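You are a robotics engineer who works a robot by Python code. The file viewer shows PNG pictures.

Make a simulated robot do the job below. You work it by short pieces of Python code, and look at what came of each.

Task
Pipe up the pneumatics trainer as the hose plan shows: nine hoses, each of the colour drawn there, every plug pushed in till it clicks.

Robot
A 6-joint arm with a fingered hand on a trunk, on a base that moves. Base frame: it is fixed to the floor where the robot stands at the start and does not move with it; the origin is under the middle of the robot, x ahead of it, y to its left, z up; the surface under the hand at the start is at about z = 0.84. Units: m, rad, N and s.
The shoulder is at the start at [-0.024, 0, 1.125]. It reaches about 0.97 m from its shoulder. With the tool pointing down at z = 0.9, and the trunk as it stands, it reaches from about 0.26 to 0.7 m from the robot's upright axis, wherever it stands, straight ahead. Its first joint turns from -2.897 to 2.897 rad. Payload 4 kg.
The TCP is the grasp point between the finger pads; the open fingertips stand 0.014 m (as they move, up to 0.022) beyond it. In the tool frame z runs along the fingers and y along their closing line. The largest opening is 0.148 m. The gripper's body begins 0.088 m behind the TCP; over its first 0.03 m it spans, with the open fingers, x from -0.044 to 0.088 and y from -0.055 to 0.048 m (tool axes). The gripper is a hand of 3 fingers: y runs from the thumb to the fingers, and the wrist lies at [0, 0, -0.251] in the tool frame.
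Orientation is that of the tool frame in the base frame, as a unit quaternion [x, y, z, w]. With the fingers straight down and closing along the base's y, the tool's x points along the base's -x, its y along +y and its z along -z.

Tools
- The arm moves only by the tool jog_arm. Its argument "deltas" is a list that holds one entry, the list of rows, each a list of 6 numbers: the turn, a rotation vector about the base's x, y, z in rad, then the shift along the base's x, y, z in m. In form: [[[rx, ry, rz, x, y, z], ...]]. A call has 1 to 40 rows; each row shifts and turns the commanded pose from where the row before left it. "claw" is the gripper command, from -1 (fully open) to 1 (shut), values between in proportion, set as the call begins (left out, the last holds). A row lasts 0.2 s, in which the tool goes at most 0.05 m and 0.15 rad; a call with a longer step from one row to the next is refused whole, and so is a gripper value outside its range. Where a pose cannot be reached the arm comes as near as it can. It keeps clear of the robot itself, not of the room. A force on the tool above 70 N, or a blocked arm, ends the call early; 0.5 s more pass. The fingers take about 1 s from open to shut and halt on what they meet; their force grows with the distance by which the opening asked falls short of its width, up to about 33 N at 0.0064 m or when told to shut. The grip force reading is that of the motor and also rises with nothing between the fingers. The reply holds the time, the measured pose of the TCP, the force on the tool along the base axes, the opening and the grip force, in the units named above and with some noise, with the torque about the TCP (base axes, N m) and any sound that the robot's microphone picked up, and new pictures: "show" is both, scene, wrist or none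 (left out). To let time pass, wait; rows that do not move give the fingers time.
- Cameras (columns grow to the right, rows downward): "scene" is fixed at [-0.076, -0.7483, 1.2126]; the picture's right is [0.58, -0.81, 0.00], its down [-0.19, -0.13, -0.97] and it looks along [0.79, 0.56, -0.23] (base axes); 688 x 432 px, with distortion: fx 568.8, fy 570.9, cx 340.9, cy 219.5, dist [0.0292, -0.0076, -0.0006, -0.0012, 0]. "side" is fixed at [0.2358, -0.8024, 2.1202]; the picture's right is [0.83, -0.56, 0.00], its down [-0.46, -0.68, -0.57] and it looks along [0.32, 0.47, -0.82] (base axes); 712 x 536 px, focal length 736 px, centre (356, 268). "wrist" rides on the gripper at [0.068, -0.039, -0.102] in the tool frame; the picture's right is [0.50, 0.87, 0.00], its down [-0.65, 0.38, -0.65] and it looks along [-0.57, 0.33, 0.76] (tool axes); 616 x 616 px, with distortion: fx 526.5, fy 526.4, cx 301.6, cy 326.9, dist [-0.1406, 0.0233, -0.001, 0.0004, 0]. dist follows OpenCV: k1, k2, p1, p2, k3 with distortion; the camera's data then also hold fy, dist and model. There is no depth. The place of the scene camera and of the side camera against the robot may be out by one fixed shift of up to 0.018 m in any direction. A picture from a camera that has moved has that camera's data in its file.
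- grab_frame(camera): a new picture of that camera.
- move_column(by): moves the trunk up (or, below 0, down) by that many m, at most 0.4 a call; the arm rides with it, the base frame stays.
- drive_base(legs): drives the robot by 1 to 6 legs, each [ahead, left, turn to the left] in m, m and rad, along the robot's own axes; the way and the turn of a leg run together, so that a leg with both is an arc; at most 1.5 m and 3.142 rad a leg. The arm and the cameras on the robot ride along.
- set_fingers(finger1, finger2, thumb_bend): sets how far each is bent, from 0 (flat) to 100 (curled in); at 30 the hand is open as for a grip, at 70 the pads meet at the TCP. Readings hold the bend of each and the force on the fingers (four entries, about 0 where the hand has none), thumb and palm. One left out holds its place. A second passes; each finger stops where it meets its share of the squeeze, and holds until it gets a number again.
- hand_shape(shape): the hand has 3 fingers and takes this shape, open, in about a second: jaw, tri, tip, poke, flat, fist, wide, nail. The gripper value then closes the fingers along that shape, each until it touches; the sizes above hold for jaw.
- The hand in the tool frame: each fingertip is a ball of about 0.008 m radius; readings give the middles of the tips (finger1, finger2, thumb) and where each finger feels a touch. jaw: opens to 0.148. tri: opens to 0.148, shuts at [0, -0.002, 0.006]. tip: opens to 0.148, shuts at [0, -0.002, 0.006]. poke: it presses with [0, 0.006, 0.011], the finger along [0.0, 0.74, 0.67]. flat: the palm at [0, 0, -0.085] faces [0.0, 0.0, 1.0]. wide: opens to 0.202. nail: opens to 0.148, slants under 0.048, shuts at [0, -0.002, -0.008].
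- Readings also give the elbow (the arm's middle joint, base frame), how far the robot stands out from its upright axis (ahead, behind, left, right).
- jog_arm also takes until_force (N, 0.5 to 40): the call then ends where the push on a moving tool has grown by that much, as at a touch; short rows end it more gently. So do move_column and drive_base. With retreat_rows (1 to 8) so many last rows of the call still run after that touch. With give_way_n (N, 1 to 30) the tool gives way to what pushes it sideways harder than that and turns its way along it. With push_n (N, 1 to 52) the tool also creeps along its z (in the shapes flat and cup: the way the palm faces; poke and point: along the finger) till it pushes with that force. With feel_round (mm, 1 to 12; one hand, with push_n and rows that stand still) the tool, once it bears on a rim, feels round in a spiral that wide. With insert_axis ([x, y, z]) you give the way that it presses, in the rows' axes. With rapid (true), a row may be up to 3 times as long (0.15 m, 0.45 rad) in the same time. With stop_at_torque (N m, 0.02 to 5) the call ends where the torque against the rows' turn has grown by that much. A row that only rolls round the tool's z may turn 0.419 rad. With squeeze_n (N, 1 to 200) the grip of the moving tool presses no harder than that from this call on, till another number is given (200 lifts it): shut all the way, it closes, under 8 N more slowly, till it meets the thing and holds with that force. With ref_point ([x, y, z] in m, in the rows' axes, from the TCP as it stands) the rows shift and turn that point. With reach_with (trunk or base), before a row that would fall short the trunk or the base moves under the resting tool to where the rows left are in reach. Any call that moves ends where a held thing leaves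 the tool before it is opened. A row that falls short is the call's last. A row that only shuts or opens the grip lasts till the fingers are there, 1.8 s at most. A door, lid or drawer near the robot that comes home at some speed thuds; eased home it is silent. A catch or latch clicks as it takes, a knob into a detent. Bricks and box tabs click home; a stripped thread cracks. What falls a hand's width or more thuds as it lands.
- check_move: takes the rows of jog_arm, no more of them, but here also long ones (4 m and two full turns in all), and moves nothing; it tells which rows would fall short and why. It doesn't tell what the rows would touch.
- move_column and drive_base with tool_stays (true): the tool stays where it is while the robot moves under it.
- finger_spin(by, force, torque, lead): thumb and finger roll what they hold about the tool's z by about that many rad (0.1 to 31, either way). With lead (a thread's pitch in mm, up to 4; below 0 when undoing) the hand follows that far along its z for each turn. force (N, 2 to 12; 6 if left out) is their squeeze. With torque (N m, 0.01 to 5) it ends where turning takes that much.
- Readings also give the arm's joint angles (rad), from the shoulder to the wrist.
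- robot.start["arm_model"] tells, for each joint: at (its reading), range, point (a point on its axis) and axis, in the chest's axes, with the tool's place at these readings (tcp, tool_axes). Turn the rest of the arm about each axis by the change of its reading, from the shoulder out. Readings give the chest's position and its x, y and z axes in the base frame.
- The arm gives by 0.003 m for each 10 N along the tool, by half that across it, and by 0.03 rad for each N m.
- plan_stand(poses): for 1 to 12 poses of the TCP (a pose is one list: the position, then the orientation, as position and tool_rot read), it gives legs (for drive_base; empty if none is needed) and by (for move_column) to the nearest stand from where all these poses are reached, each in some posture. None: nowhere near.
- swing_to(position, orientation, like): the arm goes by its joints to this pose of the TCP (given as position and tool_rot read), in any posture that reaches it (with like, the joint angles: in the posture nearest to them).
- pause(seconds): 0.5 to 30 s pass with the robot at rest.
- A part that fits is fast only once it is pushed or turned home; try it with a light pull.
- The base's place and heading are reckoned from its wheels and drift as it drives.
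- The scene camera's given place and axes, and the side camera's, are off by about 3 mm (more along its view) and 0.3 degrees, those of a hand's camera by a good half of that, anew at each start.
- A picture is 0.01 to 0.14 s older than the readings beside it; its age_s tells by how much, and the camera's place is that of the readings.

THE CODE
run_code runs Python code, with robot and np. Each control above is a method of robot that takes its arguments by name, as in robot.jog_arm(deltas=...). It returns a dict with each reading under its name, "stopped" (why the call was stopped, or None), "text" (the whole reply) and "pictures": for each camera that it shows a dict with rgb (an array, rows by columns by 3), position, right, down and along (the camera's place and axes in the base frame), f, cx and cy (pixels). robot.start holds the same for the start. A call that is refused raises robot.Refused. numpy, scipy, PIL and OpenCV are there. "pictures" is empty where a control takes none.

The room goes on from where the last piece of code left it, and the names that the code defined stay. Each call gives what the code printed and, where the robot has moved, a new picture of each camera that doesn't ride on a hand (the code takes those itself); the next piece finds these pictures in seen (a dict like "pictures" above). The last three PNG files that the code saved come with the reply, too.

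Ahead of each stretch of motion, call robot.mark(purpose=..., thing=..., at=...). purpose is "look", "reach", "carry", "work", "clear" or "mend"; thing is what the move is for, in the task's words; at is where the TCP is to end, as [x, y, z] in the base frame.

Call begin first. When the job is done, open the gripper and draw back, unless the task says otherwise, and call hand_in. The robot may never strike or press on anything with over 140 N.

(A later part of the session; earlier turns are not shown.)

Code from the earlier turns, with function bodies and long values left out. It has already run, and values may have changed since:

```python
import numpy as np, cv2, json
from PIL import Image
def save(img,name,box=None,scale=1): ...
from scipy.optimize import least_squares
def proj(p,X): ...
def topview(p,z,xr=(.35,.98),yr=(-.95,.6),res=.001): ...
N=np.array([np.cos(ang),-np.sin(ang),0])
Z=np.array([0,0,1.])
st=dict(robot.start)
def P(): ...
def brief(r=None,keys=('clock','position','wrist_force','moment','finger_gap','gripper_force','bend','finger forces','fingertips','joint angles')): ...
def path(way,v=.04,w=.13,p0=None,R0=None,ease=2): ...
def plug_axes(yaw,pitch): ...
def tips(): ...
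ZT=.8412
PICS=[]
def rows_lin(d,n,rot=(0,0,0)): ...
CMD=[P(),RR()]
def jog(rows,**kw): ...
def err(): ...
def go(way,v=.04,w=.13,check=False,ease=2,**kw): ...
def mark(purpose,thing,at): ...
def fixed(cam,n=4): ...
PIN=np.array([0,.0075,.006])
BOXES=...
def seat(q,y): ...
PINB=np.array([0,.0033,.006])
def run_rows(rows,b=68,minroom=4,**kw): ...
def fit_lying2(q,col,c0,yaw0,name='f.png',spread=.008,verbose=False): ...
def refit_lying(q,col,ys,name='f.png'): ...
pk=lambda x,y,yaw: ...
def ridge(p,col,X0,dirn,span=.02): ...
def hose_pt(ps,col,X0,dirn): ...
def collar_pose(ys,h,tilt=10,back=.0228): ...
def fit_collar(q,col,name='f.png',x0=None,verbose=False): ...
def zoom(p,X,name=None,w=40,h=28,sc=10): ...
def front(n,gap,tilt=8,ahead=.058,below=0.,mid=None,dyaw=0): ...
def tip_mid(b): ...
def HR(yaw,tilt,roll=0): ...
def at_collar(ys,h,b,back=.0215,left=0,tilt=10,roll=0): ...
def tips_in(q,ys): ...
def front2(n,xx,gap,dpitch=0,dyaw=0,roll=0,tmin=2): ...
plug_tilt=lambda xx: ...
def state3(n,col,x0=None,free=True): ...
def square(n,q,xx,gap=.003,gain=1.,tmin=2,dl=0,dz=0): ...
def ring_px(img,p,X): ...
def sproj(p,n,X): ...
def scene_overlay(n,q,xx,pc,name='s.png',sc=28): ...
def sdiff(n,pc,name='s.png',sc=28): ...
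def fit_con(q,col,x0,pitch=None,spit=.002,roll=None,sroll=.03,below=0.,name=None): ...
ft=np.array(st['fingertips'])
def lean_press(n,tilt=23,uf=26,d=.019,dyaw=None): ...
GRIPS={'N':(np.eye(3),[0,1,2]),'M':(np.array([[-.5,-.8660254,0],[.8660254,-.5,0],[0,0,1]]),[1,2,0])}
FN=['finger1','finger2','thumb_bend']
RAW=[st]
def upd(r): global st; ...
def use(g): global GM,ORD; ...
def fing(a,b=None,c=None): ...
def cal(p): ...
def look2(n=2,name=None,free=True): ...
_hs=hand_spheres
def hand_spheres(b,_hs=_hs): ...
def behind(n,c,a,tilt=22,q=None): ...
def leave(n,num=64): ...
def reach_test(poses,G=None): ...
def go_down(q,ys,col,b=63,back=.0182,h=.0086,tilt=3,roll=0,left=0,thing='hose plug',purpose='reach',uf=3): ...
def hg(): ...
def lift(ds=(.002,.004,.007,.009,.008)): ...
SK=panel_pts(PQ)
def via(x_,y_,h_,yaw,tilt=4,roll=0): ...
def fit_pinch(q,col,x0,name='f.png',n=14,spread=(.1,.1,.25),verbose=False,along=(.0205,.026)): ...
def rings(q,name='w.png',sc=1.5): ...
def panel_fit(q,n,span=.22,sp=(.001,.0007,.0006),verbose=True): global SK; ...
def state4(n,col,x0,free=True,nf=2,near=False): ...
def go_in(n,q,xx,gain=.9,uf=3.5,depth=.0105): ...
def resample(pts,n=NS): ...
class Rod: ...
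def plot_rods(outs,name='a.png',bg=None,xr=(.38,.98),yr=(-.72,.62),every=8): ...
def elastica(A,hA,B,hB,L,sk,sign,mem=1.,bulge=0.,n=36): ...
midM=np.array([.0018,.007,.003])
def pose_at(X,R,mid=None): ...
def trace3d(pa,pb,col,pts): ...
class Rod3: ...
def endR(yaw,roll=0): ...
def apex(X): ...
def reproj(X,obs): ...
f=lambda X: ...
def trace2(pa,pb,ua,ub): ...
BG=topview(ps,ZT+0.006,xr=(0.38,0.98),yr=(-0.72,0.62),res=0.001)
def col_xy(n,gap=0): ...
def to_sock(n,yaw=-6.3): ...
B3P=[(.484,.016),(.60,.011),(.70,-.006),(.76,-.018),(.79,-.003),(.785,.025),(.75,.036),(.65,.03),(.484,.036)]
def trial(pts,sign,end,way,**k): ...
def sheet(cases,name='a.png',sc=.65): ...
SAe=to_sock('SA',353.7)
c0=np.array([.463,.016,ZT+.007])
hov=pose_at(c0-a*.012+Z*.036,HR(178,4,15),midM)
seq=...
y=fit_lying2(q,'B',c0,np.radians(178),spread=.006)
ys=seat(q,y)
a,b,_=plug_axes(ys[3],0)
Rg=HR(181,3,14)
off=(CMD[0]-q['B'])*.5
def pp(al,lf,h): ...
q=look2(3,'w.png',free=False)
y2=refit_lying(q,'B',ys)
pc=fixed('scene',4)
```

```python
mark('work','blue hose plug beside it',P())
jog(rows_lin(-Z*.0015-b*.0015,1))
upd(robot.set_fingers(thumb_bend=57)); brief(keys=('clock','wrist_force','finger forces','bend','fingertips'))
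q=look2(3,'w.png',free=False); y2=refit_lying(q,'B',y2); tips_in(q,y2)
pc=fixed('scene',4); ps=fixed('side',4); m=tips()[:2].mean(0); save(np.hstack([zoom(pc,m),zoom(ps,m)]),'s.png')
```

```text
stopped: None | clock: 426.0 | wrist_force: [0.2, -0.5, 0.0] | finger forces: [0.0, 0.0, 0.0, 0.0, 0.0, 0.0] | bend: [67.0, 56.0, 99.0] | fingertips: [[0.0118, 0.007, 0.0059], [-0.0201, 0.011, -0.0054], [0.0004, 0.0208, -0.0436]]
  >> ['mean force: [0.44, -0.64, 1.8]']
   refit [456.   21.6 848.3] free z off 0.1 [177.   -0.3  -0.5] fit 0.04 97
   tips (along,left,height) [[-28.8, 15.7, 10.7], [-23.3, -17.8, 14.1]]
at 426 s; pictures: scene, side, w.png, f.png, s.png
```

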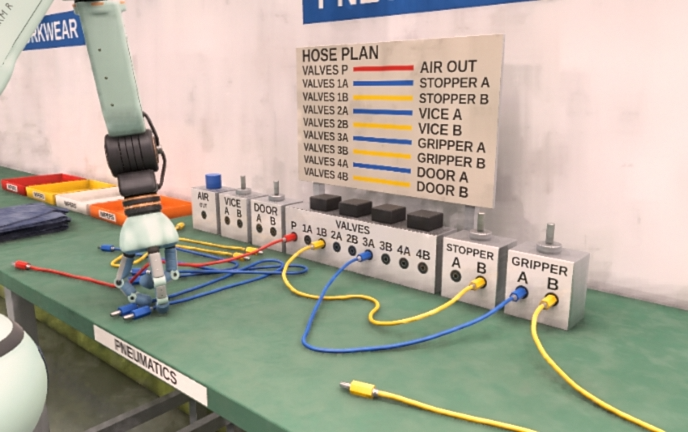

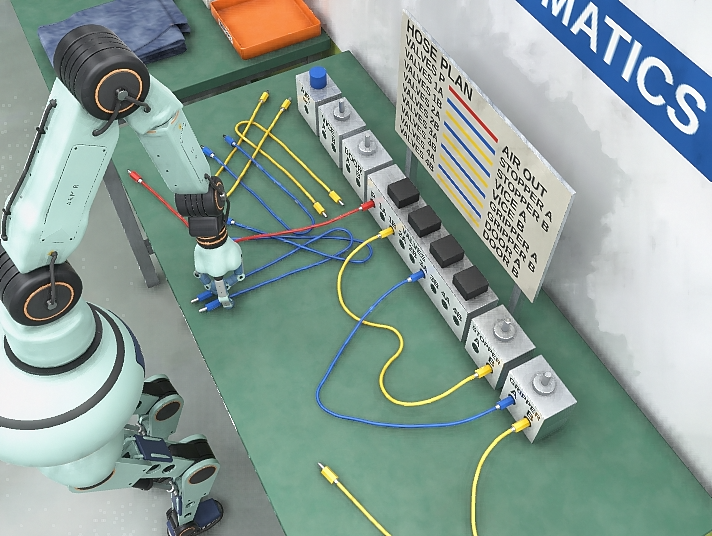

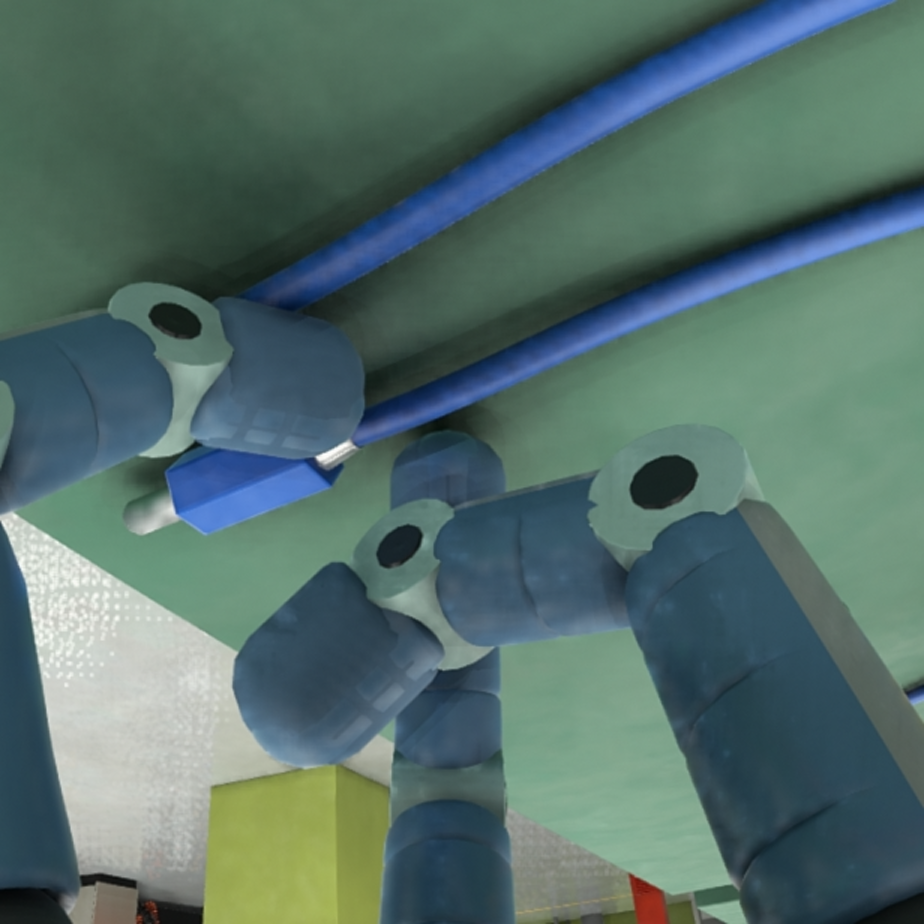

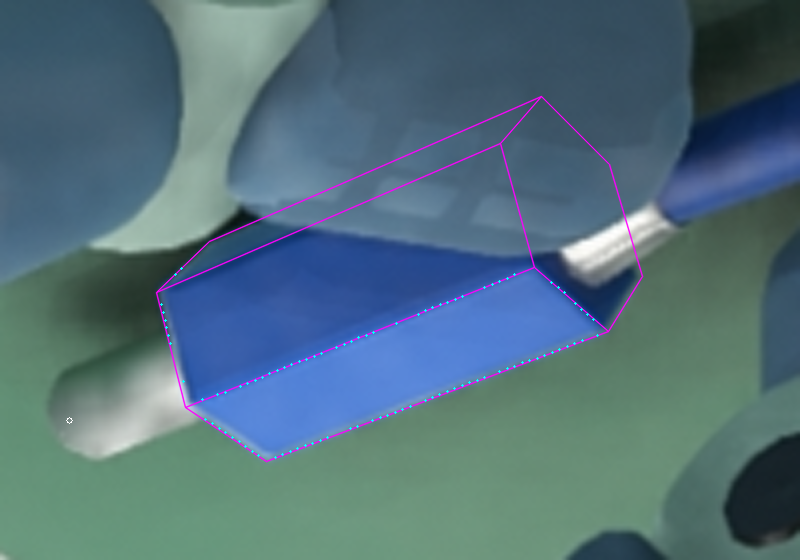

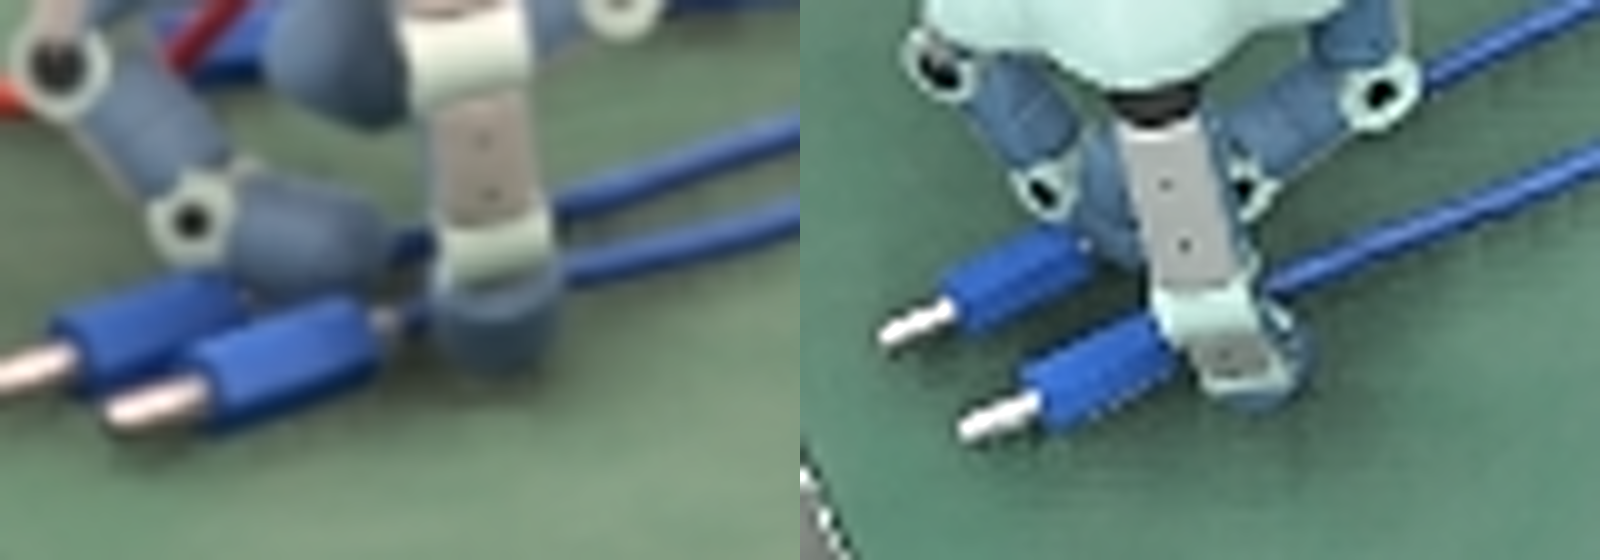

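```python
import inspect
print(GRIPS, FN, PINB, PIN, BOXES)
print(RAW[0]['text'])
q=look2(3,'w.png',free=False); print(y2, tips_in(q,y2))
```

```text
{'N': (array([[1., 0., 0.],
       [0., 1., 0.],
       [0., 0., 1.]]), [0, 1, 2]), 'M': (array([[-0.5  , -0.866,  0.   ],
       [ 0.866, -0.5  ,  0.   ],
       [ 0.   ,  0.   ,  1.   ]]), [1, 2, 0])} ['finger1', 'finger2', 'thumb_bend'] [0.     0.0033 0.006 ] [0.     0.0075 0.006 ] [(0, 0.07, -0.364, 0.028, 0.952), (0.012, 0.058, -0.33, 0, 0.972), (0.097, 0.105, -0.42, 0.09, 1.29), (0, 0.07, 0.28, 0.384, 0.952), (0, 0.07, 0.16, 0.264, 0.952), (0, 0.07, 0.04, 0.144, 0.952), (0, 0.07, -0.48, -0.376, 0.952), (0, 0.07, -0.6000000000000001, -0.49600000000000005, 0.952), (0.017, 0.053, 0.314, 0.35000000000000003, 1.0), (0.017, 0.053, 0.194, 0.22999999999999998, 1.0), (0.017, 0.053, 0.074, 0.11, 1.0), (0.017, 0.053, -0.446, -0.41, 1.0), (0.017, 0.053, -0.5660000000000001, -0.53, 1.0)]
clock: 426.0
position: [0.4912, 0.0176, 0.8542]
tool_rot: [0.958, 0.258, -0.052, 0.111]
wrist_force: [0.2, -0.5, 0.0]
mean force: [0.44, -0.64, 1.8]
moment: [0.03, 0.02, 0.0]
finger_gap: 0.028
gripper_force: 0.0
shape: fingers
bend: [99.0, 67.0, 56.0]
finger forces: [0.0, 0.0, 0.0, 0.0, 0.0, 0.0]
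fingertips: [[-0.0182, -0.01, -0.0436], [-0.0119, 0.0067, 0.0059], [0.0005, -0.0229, -0.0054]]
joint angles: [-0.082, 0.384, 0.0, 2.459, -0.834, 0.339, 1.946]
elbow: [0.407, 0.0667, 1.4297]
trunk travel left (down, up): [-0.275, 0.042]
robot x, y, heading: [0.2126, 0.0503, -0.0]
stands out: [0.344, 0.278, 0.357, 0.26]
chest position: [0.1609, 0.0498, 1.1289]
chest axes: [[0.9912, 0.0063, -0.1323], [-0.0063, 1.0, 0.0], [0.1323, 0.0009, 0.9912]]
   tips (along,left,height) [[-28.8, 15.7, 10.7], [-23.3, -17.8, 14.1]]
[ 0.456   0.0216  0.8483  3.0899 -0.0055 -0.0086] [[-0.0288  0.0157  0.0107]
 [-0.0233 -0.0178  0.0141]]
at 426 s; pictures: w.png
```

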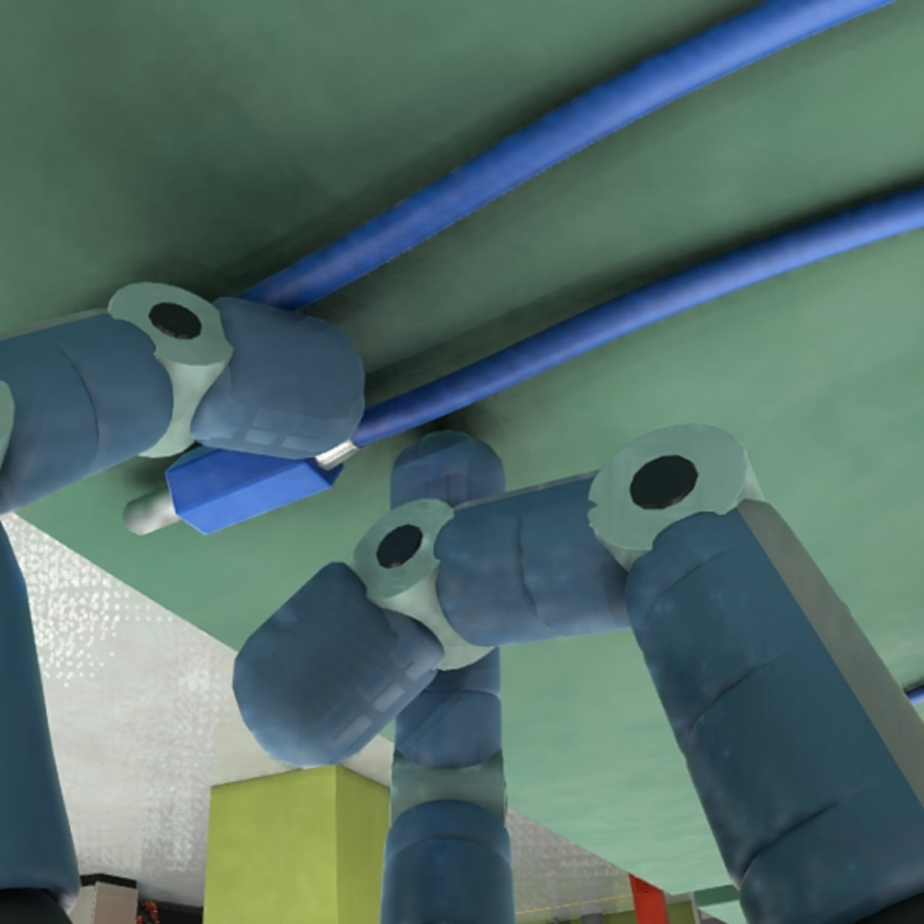

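```python
for p in PICS[-14:]: print((np.array(p['st']['fingertips'])*1e3).round(1).tolist())
print(st['fingertips'], CMD[0], P())
```

```text
[[10.1, 5.6, 6.7], [-6.4, 4.5, 3.4], [0.4, 20.8, -43.6]]
[[10.4, 6.9, 7.6], [-6.9, 3.2, 1.6], [0.4, 20.8, -43.6]]
[[10.4, 6.9, 7.6], [-6.9, 3.2, 1.6], [0.4, 20.8, -43.6]]
[[10.4, 6.9, 7.6], [-6.9, 3.2, 1.6], [0.4, 20.8, -43.6]]
[[8.8, 6.2, 7.7], [-6.9, 4.3, 2.8], [0.4, 20.8, -43.6]]
[[22.9, 14.0, 5.8], [-16.3, 9.4, -1.1], [0.4, 20.8, -43.6]]
[[13.8, 8.2, 5.7], [-10.2, 6.3, 0.5], [0.4, 20.8, -43.6]]
[[11.8, 7.8, 5.1], [-10.2, 6.3, 0.5], [0.4, 20.8, -43.6]]
[[10.6, 4.7, 6.7], [-6.2, 3.7, 2.8], [0.4, 20.8, -43.6]]
[[11.1, 2.8, 7.3], [-6.2, 3.7, 2.8], [0.4, 20.8, -43.6]]
[[11.8, 7.0, 5.9], [-11.8, 6.7, -0.2], [0.4, 20.8, -43.6]]
[[11.8, 7.0, 5.9], [-11.3, 7.0, -3.1], [0.4, 20.8, -43.6]]
[[11.8, 7.0, 5.9], [-20.1, 11.0, -5.4], [0.4, 20.8, -43.6]]
[[11.8, 7.0, 5.9], [-20.1, 11.0, -5.4], [0.4, 20.8, -43.6]]
[[0.0118, 0.007, 0.0059], [-0.0201, 0.011, -0.0054], [0.0004, 0.0208, -0.0436]] [0.4904 0.0182 0.8532] [0.4912 0.0176 0.8542]
at 426 s; pictures: none, as the robot has not moved
```

```python
mark('reach','blue hose plug',CMD[0])
upd(robot.set_fingers(thumb_bend=61)); print(st['fingertips'],st['bend'])
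q=look2(3,'w.png',free=False); y2=refit_lying(q,'B',y2); r_=tips_in(q,y2)
ft=np.array(st['fingertips'])[:2]; d_=ft[0]-ft[1]; print('level roll',np.degrees(np.arctan2(d_[2],d_[0])))
```

```text
[[0.0118, 0.007, 0.0059], [-0.0122, 0.0075, -0.0008], [0.0004, 0.0208, -0.0436]] [67.0, 63.0, 99.0]
Traceback (most recent call last):
  File "code222", line 3, in <module>
    q=look2(3,'w.png',free=False); y2=refit_lying(q,'B',y2); r_=tips_in(q,y2)
                                      ~~~~~~~~~~~^^^^^^^^^^
  File "code124", line 15, in refit_lying
    r=best_fit(q,col,mdl,inits,lambda y:np.tile((y[2]-ys[2])/.0012*.4/3,9)); y,O,md,sd=r[1]; show_fit(q,mdl(y),O,name)
                                                                                       ~^^^
TypeError: 'NoneType' object is not subscriptable
at 427 s; pictures: scene, side, w.png
```

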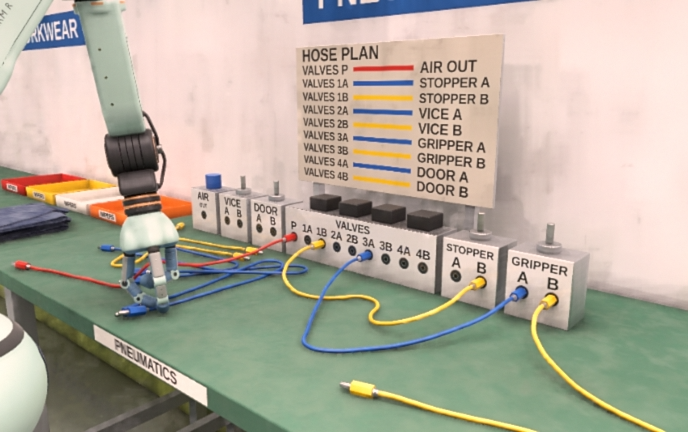

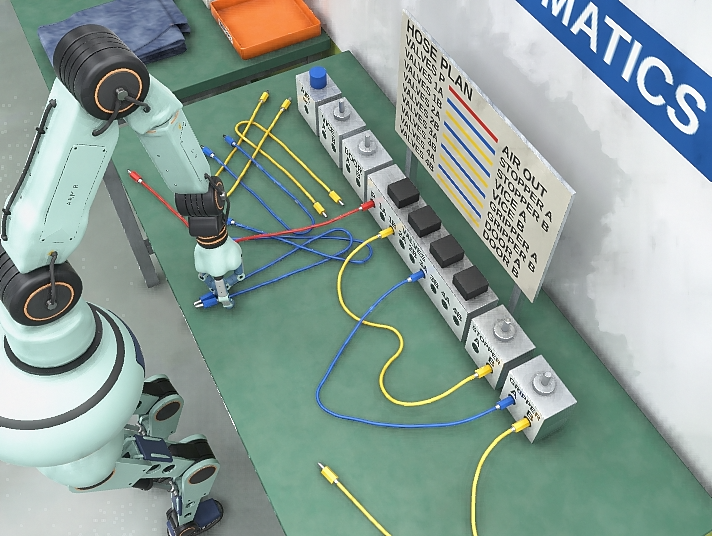

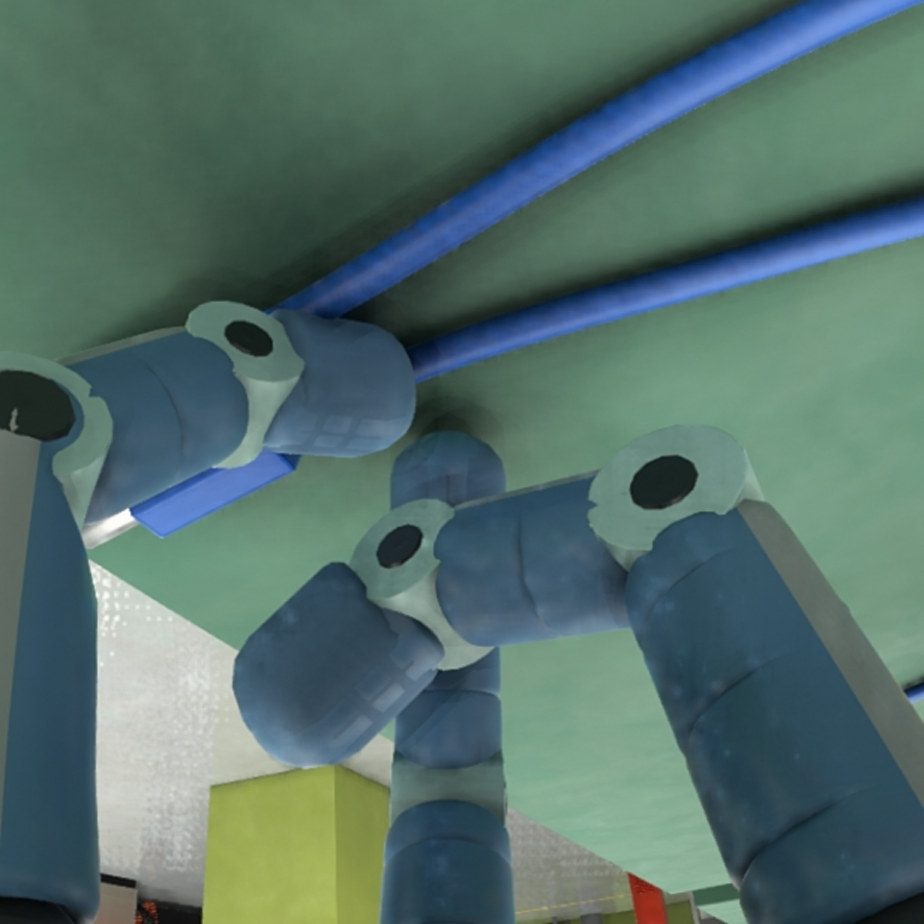

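```python
print(RAW[0]['text'])
y3=fit_lying2(q,'B',y2[:3],y2[3],spread=.008)
if y3 is not None: y3=seat(q,y3); tips_in(q,y3)
pc=fixed('scene',6); pd=fixed('side',6)
a_=zoom(pc,y2[:3],None,40,28,10); b_=zoom(pd,y2[:3],None,40,28,10); save(np.vstack([a_,b_]),'s.png')
```

```text
clock: 426.9
position: [0.4915, 0.0176, 0.8549]
tool_rot: [0.958, 0.259, -0.052, 0.111]
wrist_force: [1.2, -0.4, 2.0]
mean force: [0.42, 0.0, 1.02]
moment: [0.02, 0.02, -0.05]
finger_gap: 0.0309
gripper_force: 0.0
shape: fingers
bend: [99.0, 67.0, 63.0]
finger forces: [0.0, 0.0, 0.0, 0.0, 0.0, 0.0]
fingertips: [[-0.0182, -0.01, -0.0436], [-0.0119, 0.0067, 0.0059], [-0.0004, -0.0143, -0.0008]]
joint angles: [-0.082, 0.382, 0.0, 2.459, -0.833, 0.339, 1.944]
elbow: [0.4083, 0.0633, 1.4333]
trunk travel left (down, up): [-0.275, 0.042]
robot x, y, heading: [0.2126, 0.0503, -0.0]
stands out: [0.344, 0.278, 0.357, 0.26]
chest position: [0.1609, 0.0497, 1.1289]
chest axes: [[0.9912, 0.0063, -0.1322], [-0.0063, 1.0, 0.0001], [0.1322, 0.0008, 0.9912]]
plug [0.4505 0.0268 0.848 ] height 6.8 yaw,pitch,roll [172.3  11.3   0.3] fit 0.03 81 cost 1038
   seated [0.4532 0.0293 0.8508] axis height 9.6
   tips (along,left,height) [[-34.2, 20.3, 10.8], [-30.4, -4.4, 11.6]]
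at 427 s; pictures: f.png, s.png
```

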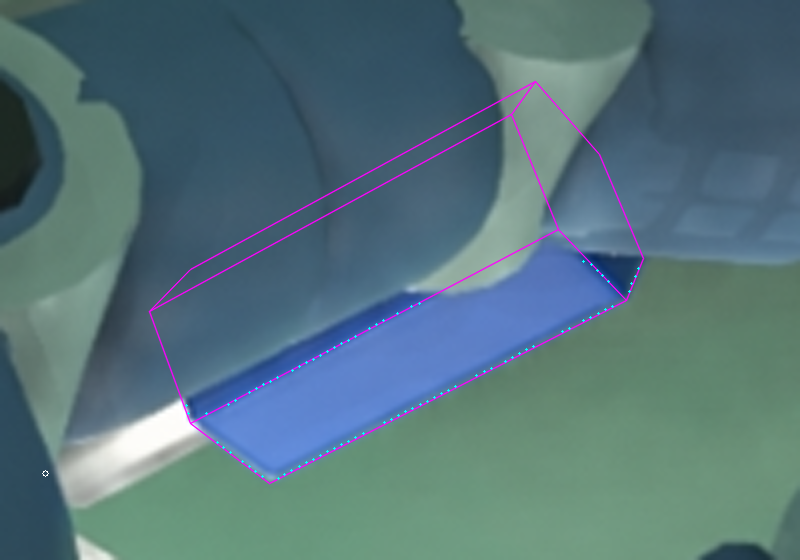

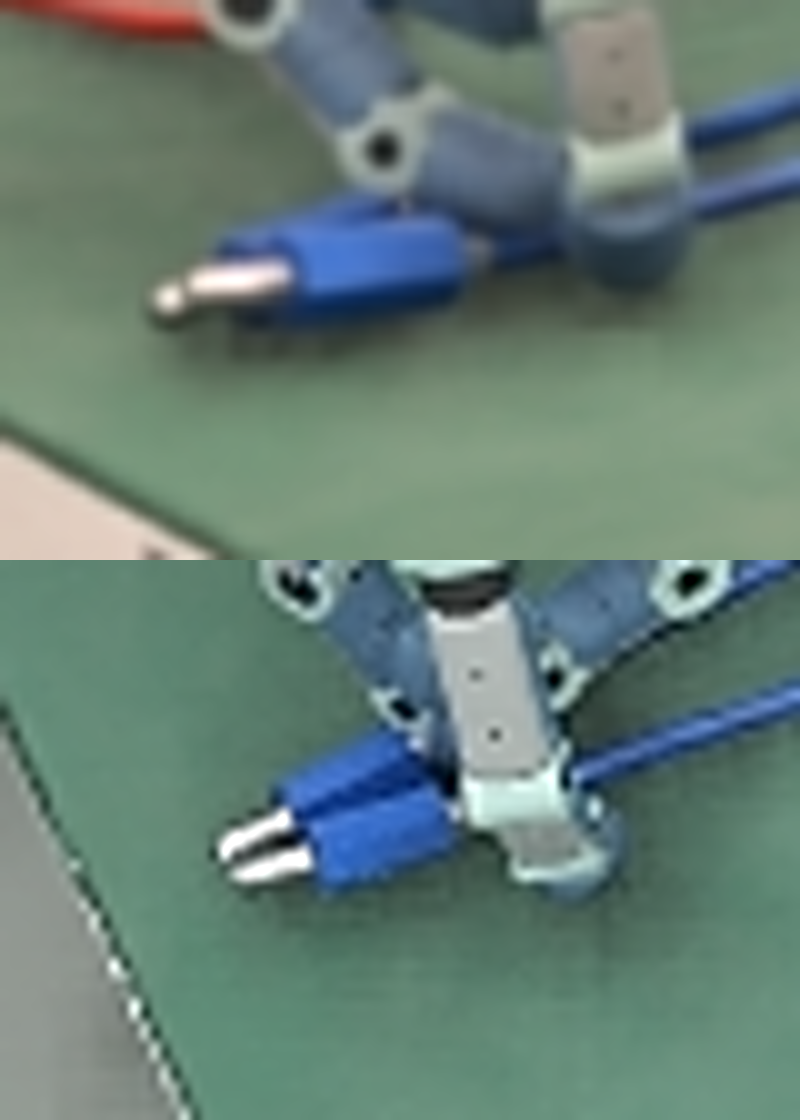

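```python
R1=HR(181,3,0); g=np.r_[y3[:2],ZT+.036]-plug_axes(np.radians(177),0)[0]*.016-R1@tip_mid(66)
mark('mend','blue hose plug',g)
go([(CMD[0]+Z*.012,CMD[1]),(g,R1)],v=.012,w=.1,ease=1); brief(keys=('clock','wrist_force','bend','fingertips'))
r=jog([[0]*6],claw=0.1); brief(keys=('clock','wrist_force','bend','fingertips','shape'))
q=look2(3,'w.png')
```

```text
stopped: None | clock: 428.5 | wrist_force: [0.5, 0.3, 0.3] | bend: [67.0, 62.0, 99.0] | fingertips: [[0.0118, 0.007, 0.0059], [-0.0147, 0.0089, -0.0001], [0.0004, 0.0208, -0.0436]]
  >> ["joints allow a turn about the tool's z of: [2.094, -3.84]"]
stopped: None | clock: 429.7 | wrist_force: [0.0, 0.4, -0.3] | bend: [53.0, 48.0, 53.0] | fingertips: [[0.0349, 0.0199, 0.0028], [-0.0359, 0.0208, 0.0028], [0.0008, -0.0416, 0.0027]] | shape: nail
  >> ['mean force: [-0.05, -0.1, -0.11]', "joints allow a turn about the tool's z of: [2.094, -3.84]"]
at 430 s; pictures: scene, side, w.png
```

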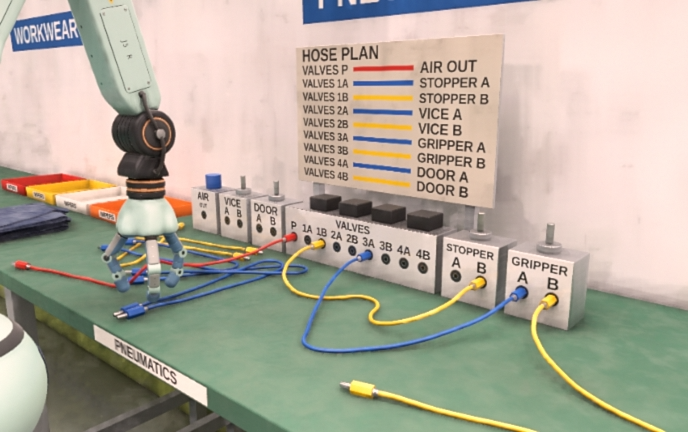

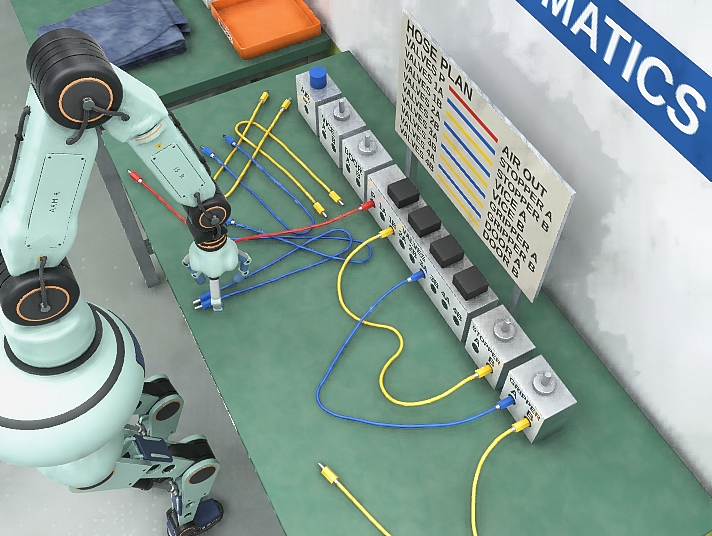

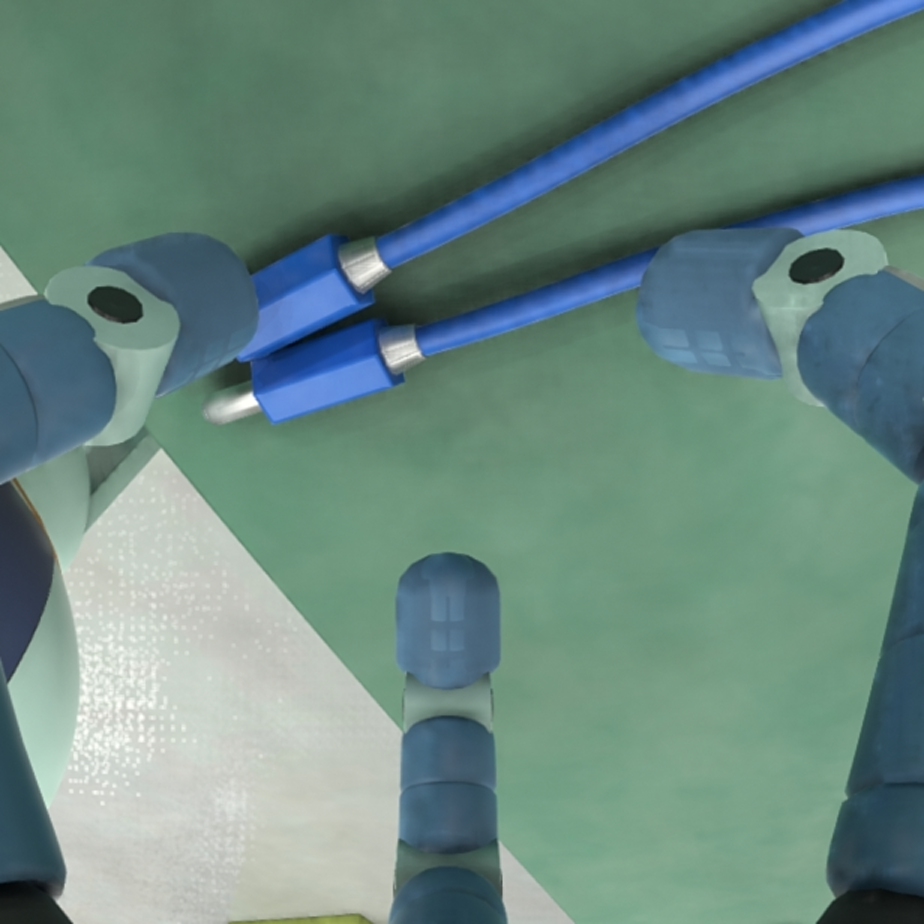

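```python
yb=seat(q,fit_lying2(q,'B',np.r_[.455,.026,ZT+.007],np.radians(175),spread=.005))
ya=fit_lying2(q,'B',np.r_[.453,.046,ZT+.007],np.radians(188),spread=.005,name='g.png'); ya=seat(q,ya)
for d in (.018,.021,.03,.04):
    pb=yb[:3]-plug_axes(yb[3],0)[0]*d; aa,ba,_=plug_axes(ya[3],0); print(d,'gap',round(abs((pb-ya[:3])@ba)*1e3,1))
upd(robot.set_fingers(finger1=100)); brief(keys=('clock','bend','fingertips'))
```

```text
plug [0.4494 0.0298 0.8471] height 5.9 yaw,pitch,roll [172.4   0.1  -2.4] fit 0.06 92 cost 13808
   seated [0.45   0.0303 0.8483] axis height 7.1
plug [0.4525 0.0461 0.8451] height 3.9 yaw,pitch,roll [179.7  -2.5   4.3] fit 0.06 87 cost 16930
   seated [0.4545 0.0475 0.849 ] axis height 7.8
0.018 gap 19.4
0.021 gap 19.8
0.03 gap 21.0
0.04 gap 22.2
stopped: None | clock: 430.9 | bend: [53.0, 42.0, 87.0] | fingertips: [[0.0349, 0.0199, 0.0028], [-0.0359, 0.0208, 0.0028], [-0.0005, 0.0126, -0.0237]]
  >> ['mean force: [-0.2, -0.01, -0.08]']
at 431 s; pictures: scene, side, f.png, g.png
```

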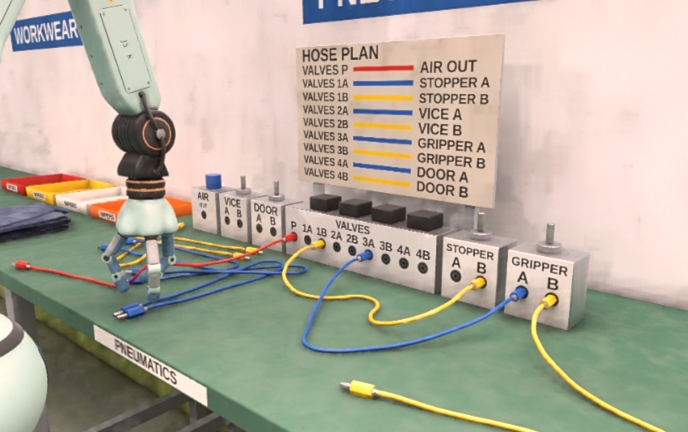

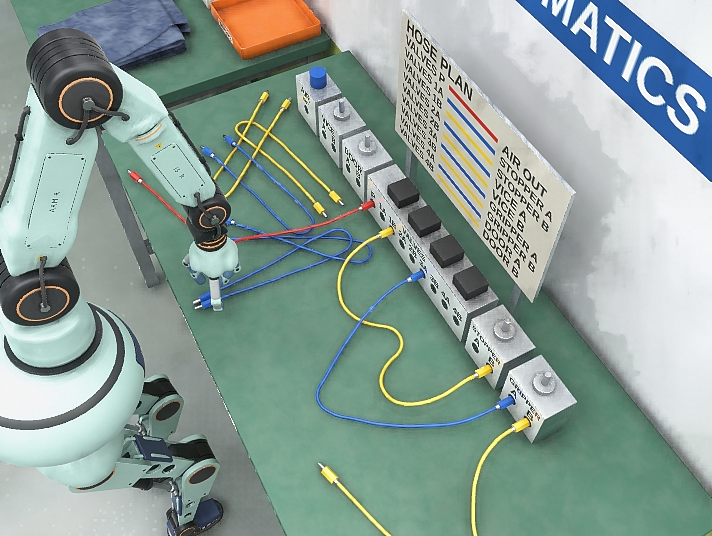

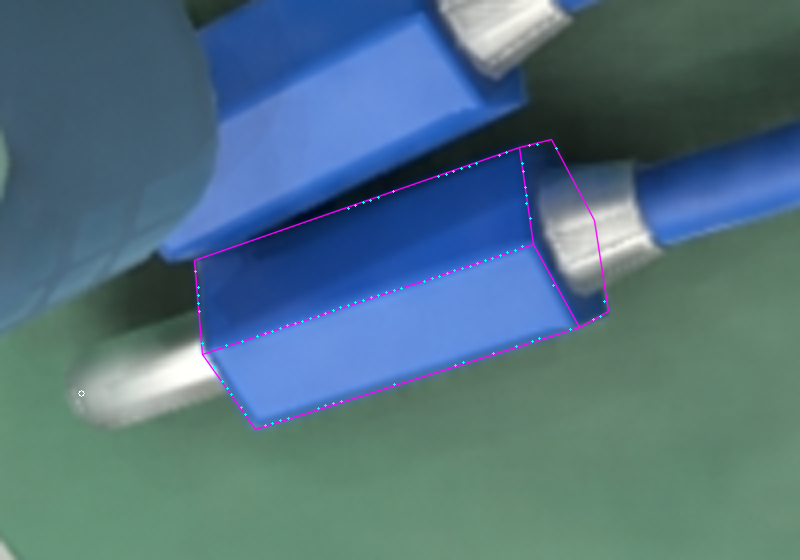

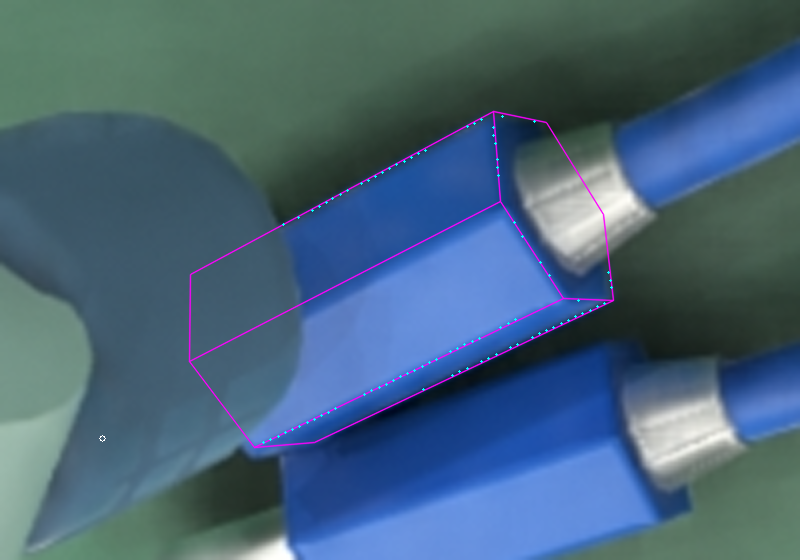

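```python
a,b_,_=plug_axes(yb[3],0)
def onplane(p,uv,z):
    X=np.array([yb[0],yb[1],z]); o=least_squares(lambda v:(proj(p,np.r_[v,z])[0]-uv),X[:2],x_scale=.01); return np.r_[o.x,z]
for d in (.03,.04,.05,.06,.07,.08):
    z=ZT+np.interp(d,[.02,.06],[.007,.003]); out=[]
    for off in (0,-.02-(d-.02)*.2):
        X0=np.r_[yb[:2],z]-a*d+b_*off; u,t,w=ridge(q,'B',X0,a,span=.009); X=onplane(q,u,z); out.append((round((X-yb[:3])@a*1e3,1),round((X-yb[:3])@b_*1e3,1),w))
    print(d,out)
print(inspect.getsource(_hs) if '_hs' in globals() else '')
print(hand_spheres(66).round(4))
```

```text
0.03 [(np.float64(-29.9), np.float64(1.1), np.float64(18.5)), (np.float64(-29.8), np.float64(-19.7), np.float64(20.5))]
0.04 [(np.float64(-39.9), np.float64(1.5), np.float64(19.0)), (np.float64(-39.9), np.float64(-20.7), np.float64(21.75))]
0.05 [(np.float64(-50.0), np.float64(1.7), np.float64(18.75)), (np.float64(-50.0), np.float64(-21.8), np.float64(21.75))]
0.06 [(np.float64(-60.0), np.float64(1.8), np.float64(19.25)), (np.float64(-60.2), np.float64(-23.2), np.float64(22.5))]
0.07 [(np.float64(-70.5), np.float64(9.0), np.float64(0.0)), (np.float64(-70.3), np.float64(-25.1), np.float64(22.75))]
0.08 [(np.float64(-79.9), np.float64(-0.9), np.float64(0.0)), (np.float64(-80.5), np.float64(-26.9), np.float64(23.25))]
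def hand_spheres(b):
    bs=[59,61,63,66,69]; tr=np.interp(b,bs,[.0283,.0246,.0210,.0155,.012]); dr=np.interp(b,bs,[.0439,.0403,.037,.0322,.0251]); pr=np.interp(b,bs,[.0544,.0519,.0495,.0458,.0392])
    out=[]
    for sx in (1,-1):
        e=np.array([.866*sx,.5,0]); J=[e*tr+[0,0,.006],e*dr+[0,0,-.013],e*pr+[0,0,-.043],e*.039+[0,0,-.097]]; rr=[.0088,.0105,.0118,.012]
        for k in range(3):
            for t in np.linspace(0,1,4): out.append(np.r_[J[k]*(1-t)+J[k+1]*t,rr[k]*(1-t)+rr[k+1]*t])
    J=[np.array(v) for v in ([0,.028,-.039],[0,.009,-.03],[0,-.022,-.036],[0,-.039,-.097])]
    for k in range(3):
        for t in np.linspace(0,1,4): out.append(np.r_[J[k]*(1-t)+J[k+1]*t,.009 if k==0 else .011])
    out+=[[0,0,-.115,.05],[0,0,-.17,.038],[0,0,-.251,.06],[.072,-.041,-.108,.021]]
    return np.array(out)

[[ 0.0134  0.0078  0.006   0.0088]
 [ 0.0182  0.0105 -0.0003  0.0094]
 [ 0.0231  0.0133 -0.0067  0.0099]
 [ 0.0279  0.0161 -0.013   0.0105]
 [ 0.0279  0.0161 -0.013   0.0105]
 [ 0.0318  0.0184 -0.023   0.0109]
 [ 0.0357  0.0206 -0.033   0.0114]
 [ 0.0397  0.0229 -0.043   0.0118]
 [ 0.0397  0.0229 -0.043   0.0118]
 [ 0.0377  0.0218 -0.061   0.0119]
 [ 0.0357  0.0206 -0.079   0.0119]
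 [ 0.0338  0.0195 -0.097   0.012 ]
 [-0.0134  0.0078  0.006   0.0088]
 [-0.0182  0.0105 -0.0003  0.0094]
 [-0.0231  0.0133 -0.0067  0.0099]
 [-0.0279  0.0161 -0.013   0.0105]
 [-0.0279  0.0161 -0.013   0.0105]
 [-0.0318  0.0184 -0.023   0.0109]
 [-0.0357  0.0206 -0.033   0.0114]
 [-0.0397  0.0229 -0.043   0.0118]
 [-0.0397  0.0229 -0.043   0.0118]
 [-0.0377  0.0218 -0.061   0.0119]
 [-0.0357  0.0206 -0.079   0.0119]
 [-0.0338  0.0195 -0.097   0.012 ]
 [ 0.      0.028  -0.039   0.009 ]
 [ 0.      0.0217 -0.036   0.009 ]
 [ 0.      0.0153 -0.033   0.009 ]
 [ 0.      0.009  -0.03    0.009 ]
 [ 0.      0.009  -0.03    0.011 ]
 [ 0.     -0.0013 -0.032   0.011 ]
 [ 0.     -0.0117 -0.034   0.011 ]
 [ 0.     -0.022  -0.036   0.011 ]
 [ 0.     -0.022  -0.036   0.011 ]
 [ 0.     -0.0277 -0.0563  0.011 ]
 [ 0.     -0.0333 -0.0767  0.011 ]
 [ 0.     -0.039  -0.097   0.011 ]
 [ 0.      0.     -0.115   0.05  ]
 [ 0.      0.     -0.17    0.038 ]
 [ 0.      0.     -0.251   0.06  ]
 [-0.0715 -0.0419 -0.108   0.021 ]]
at 431 s; pictures: none, as the robot has not moved
```

```python
fing(65,65,100); brief(keys=('clock','bend','fingertips')); print(hg())
ft=np.array(st['fingertips']); R1=HR(173,3,0); h_=hg()*1e-3
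def at(al,le,h): return pose_at(np.r_[yb[:2],ZT+h]+a*al+b_*le,R1)
lm=-.010+h_
way=[at(-.052,lm,.024),at(-.055,lm,.0095)]
mark('reach','blue hose plug',way[-1][0]); go(way,v=.012,w=.06,ease=1,until_force=3); brief(keys=('clock','wrist_force','bend','fingertips','finger forces'))
q=look2(3,'w.png',free=False); tips_in(q,yb)
```

```text
stopped: None | clock: 432.1 | bend: [65.0, 66.0, 100.0] | fingertips: [[0.0154, 0.0088, 0.0068], [-0.0098, 0.0053, 0.0001], [0.0007, 0.0202, -0.0447]]
  >> ['mean force: [-0.15, 0.02, 0.08]']
13.2
stopped: stopped in row 6: the force on the tool changed by as much as was asked; the commanded pose now lies on the row's line, as far along as the tool got | clock: 435.0 | wrist_force: [0.6, 0.4, 1.3] | bend: [65.0, 66.0, 100.0] | fingertips: [[0.0142, 0.0089, 0.0065], [-0.0098, 0.0053, 0.0001], [0.0007, 0.0202, -0.0447]] | finger forces: [0.0, 1.4, 0.0, 0.0, 0.1, 0.0]
  >> ['touch: [-, [-0.0109, 0.0122, 0.0143], -]', "joints allow a turn about the tool's z of: [1.92, -4.014]", "stopped in row 6: the force on the tool changed by as much as was asked; the commanded pose now lies on the row's line, as far along as the tool got"]
   tips (along,left,height) [[-54.0, 14.9, 7.2], [-57.6, -9.1, 13.5]]
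at 435 s; pictures: scene, side, w.png
```

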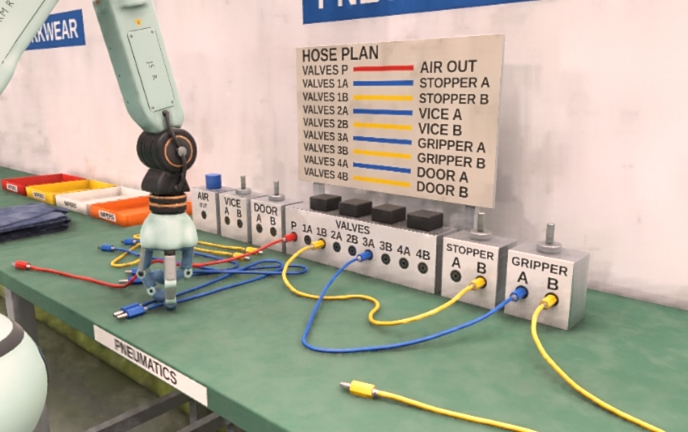

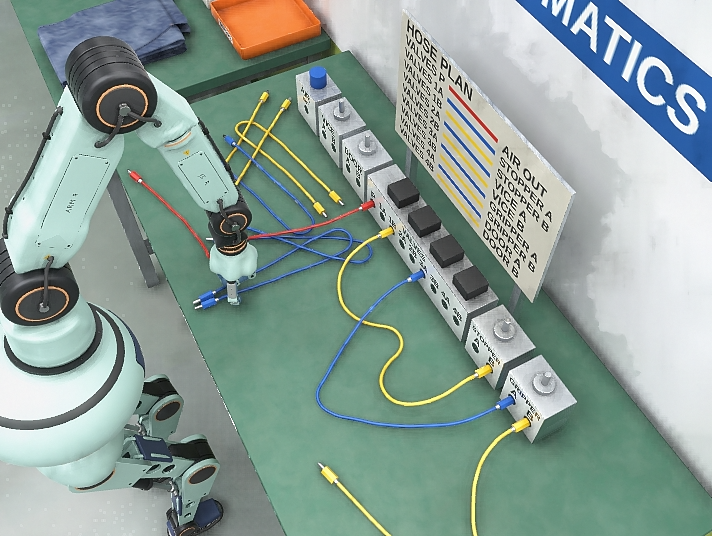

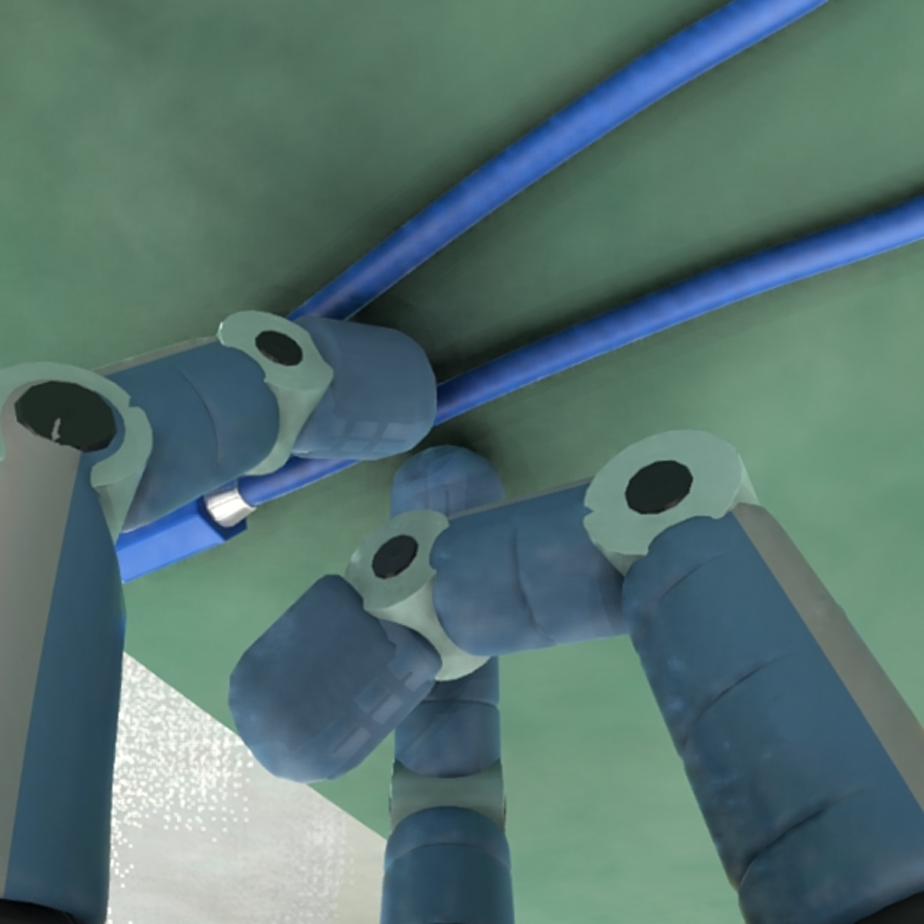

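```python
def at(al,le,h,roll,yaw=173): return pose_at(np.r_[yb[:2],ZT+h]+a*al+b_*le,HR(yaw,3,roll))
off=(CMD[0]-q['B']); print(off)
way=[at(-.056,.003,.0092,12),at(-.054,.011,.0088,15),at(-.044,.017,.0088,15),at(-.030,.0175,.0090,15)]
way=[(p_+off*.5,R_) for p_,R_ in way]
mark('reach','blue hose plug',way[-1][0]); go(way,v=.008,w=.07,ease=1,until_force=5); brief(keys=('clock','wrist_force','bend','fingertips','finger forces'))
q=look2(3,'w.png',free=False); y2=fit_lying2(q,'B',yb[:3]+b_*.018,yb[3]+.08,spread=.007); y2=seat(q,y2); r_=tips_in(q,y2)
```

```text
[ 0.0004 -0.0001 -0.0002]
stopped: None | clock: 437.6 | wrist_force: [0.3, 0.3, 0.3] | bend: [65.0, 66.0, 100.0] | fingertips: [[0.0158, 0.0091, 0.006], [-0.0098, 0.0053, 0.0001], [0.0007, 0.0202, -0.0447]] | finger forces: [0.0, 0.0, 0.0, 0.1, 0.0, 0.1]
  >> ["joints allow a turn about the tool's z of: [0.873, -5.061]"]
plug [0.4406 0.0137 0.8475] height 6.3 yaw,pitch,roll [172.9   0.4   0.8] fit 0.04 96 cost 1180
   seated [0.4415 0.0144 0.8483] axis height 7.1
   tips (along,left,height) [[-33.6, 14.7, 11.2], [-37.7, -11.5, 10.0]]
at 438 s; pictures: scene, side, w.png, f.png
```

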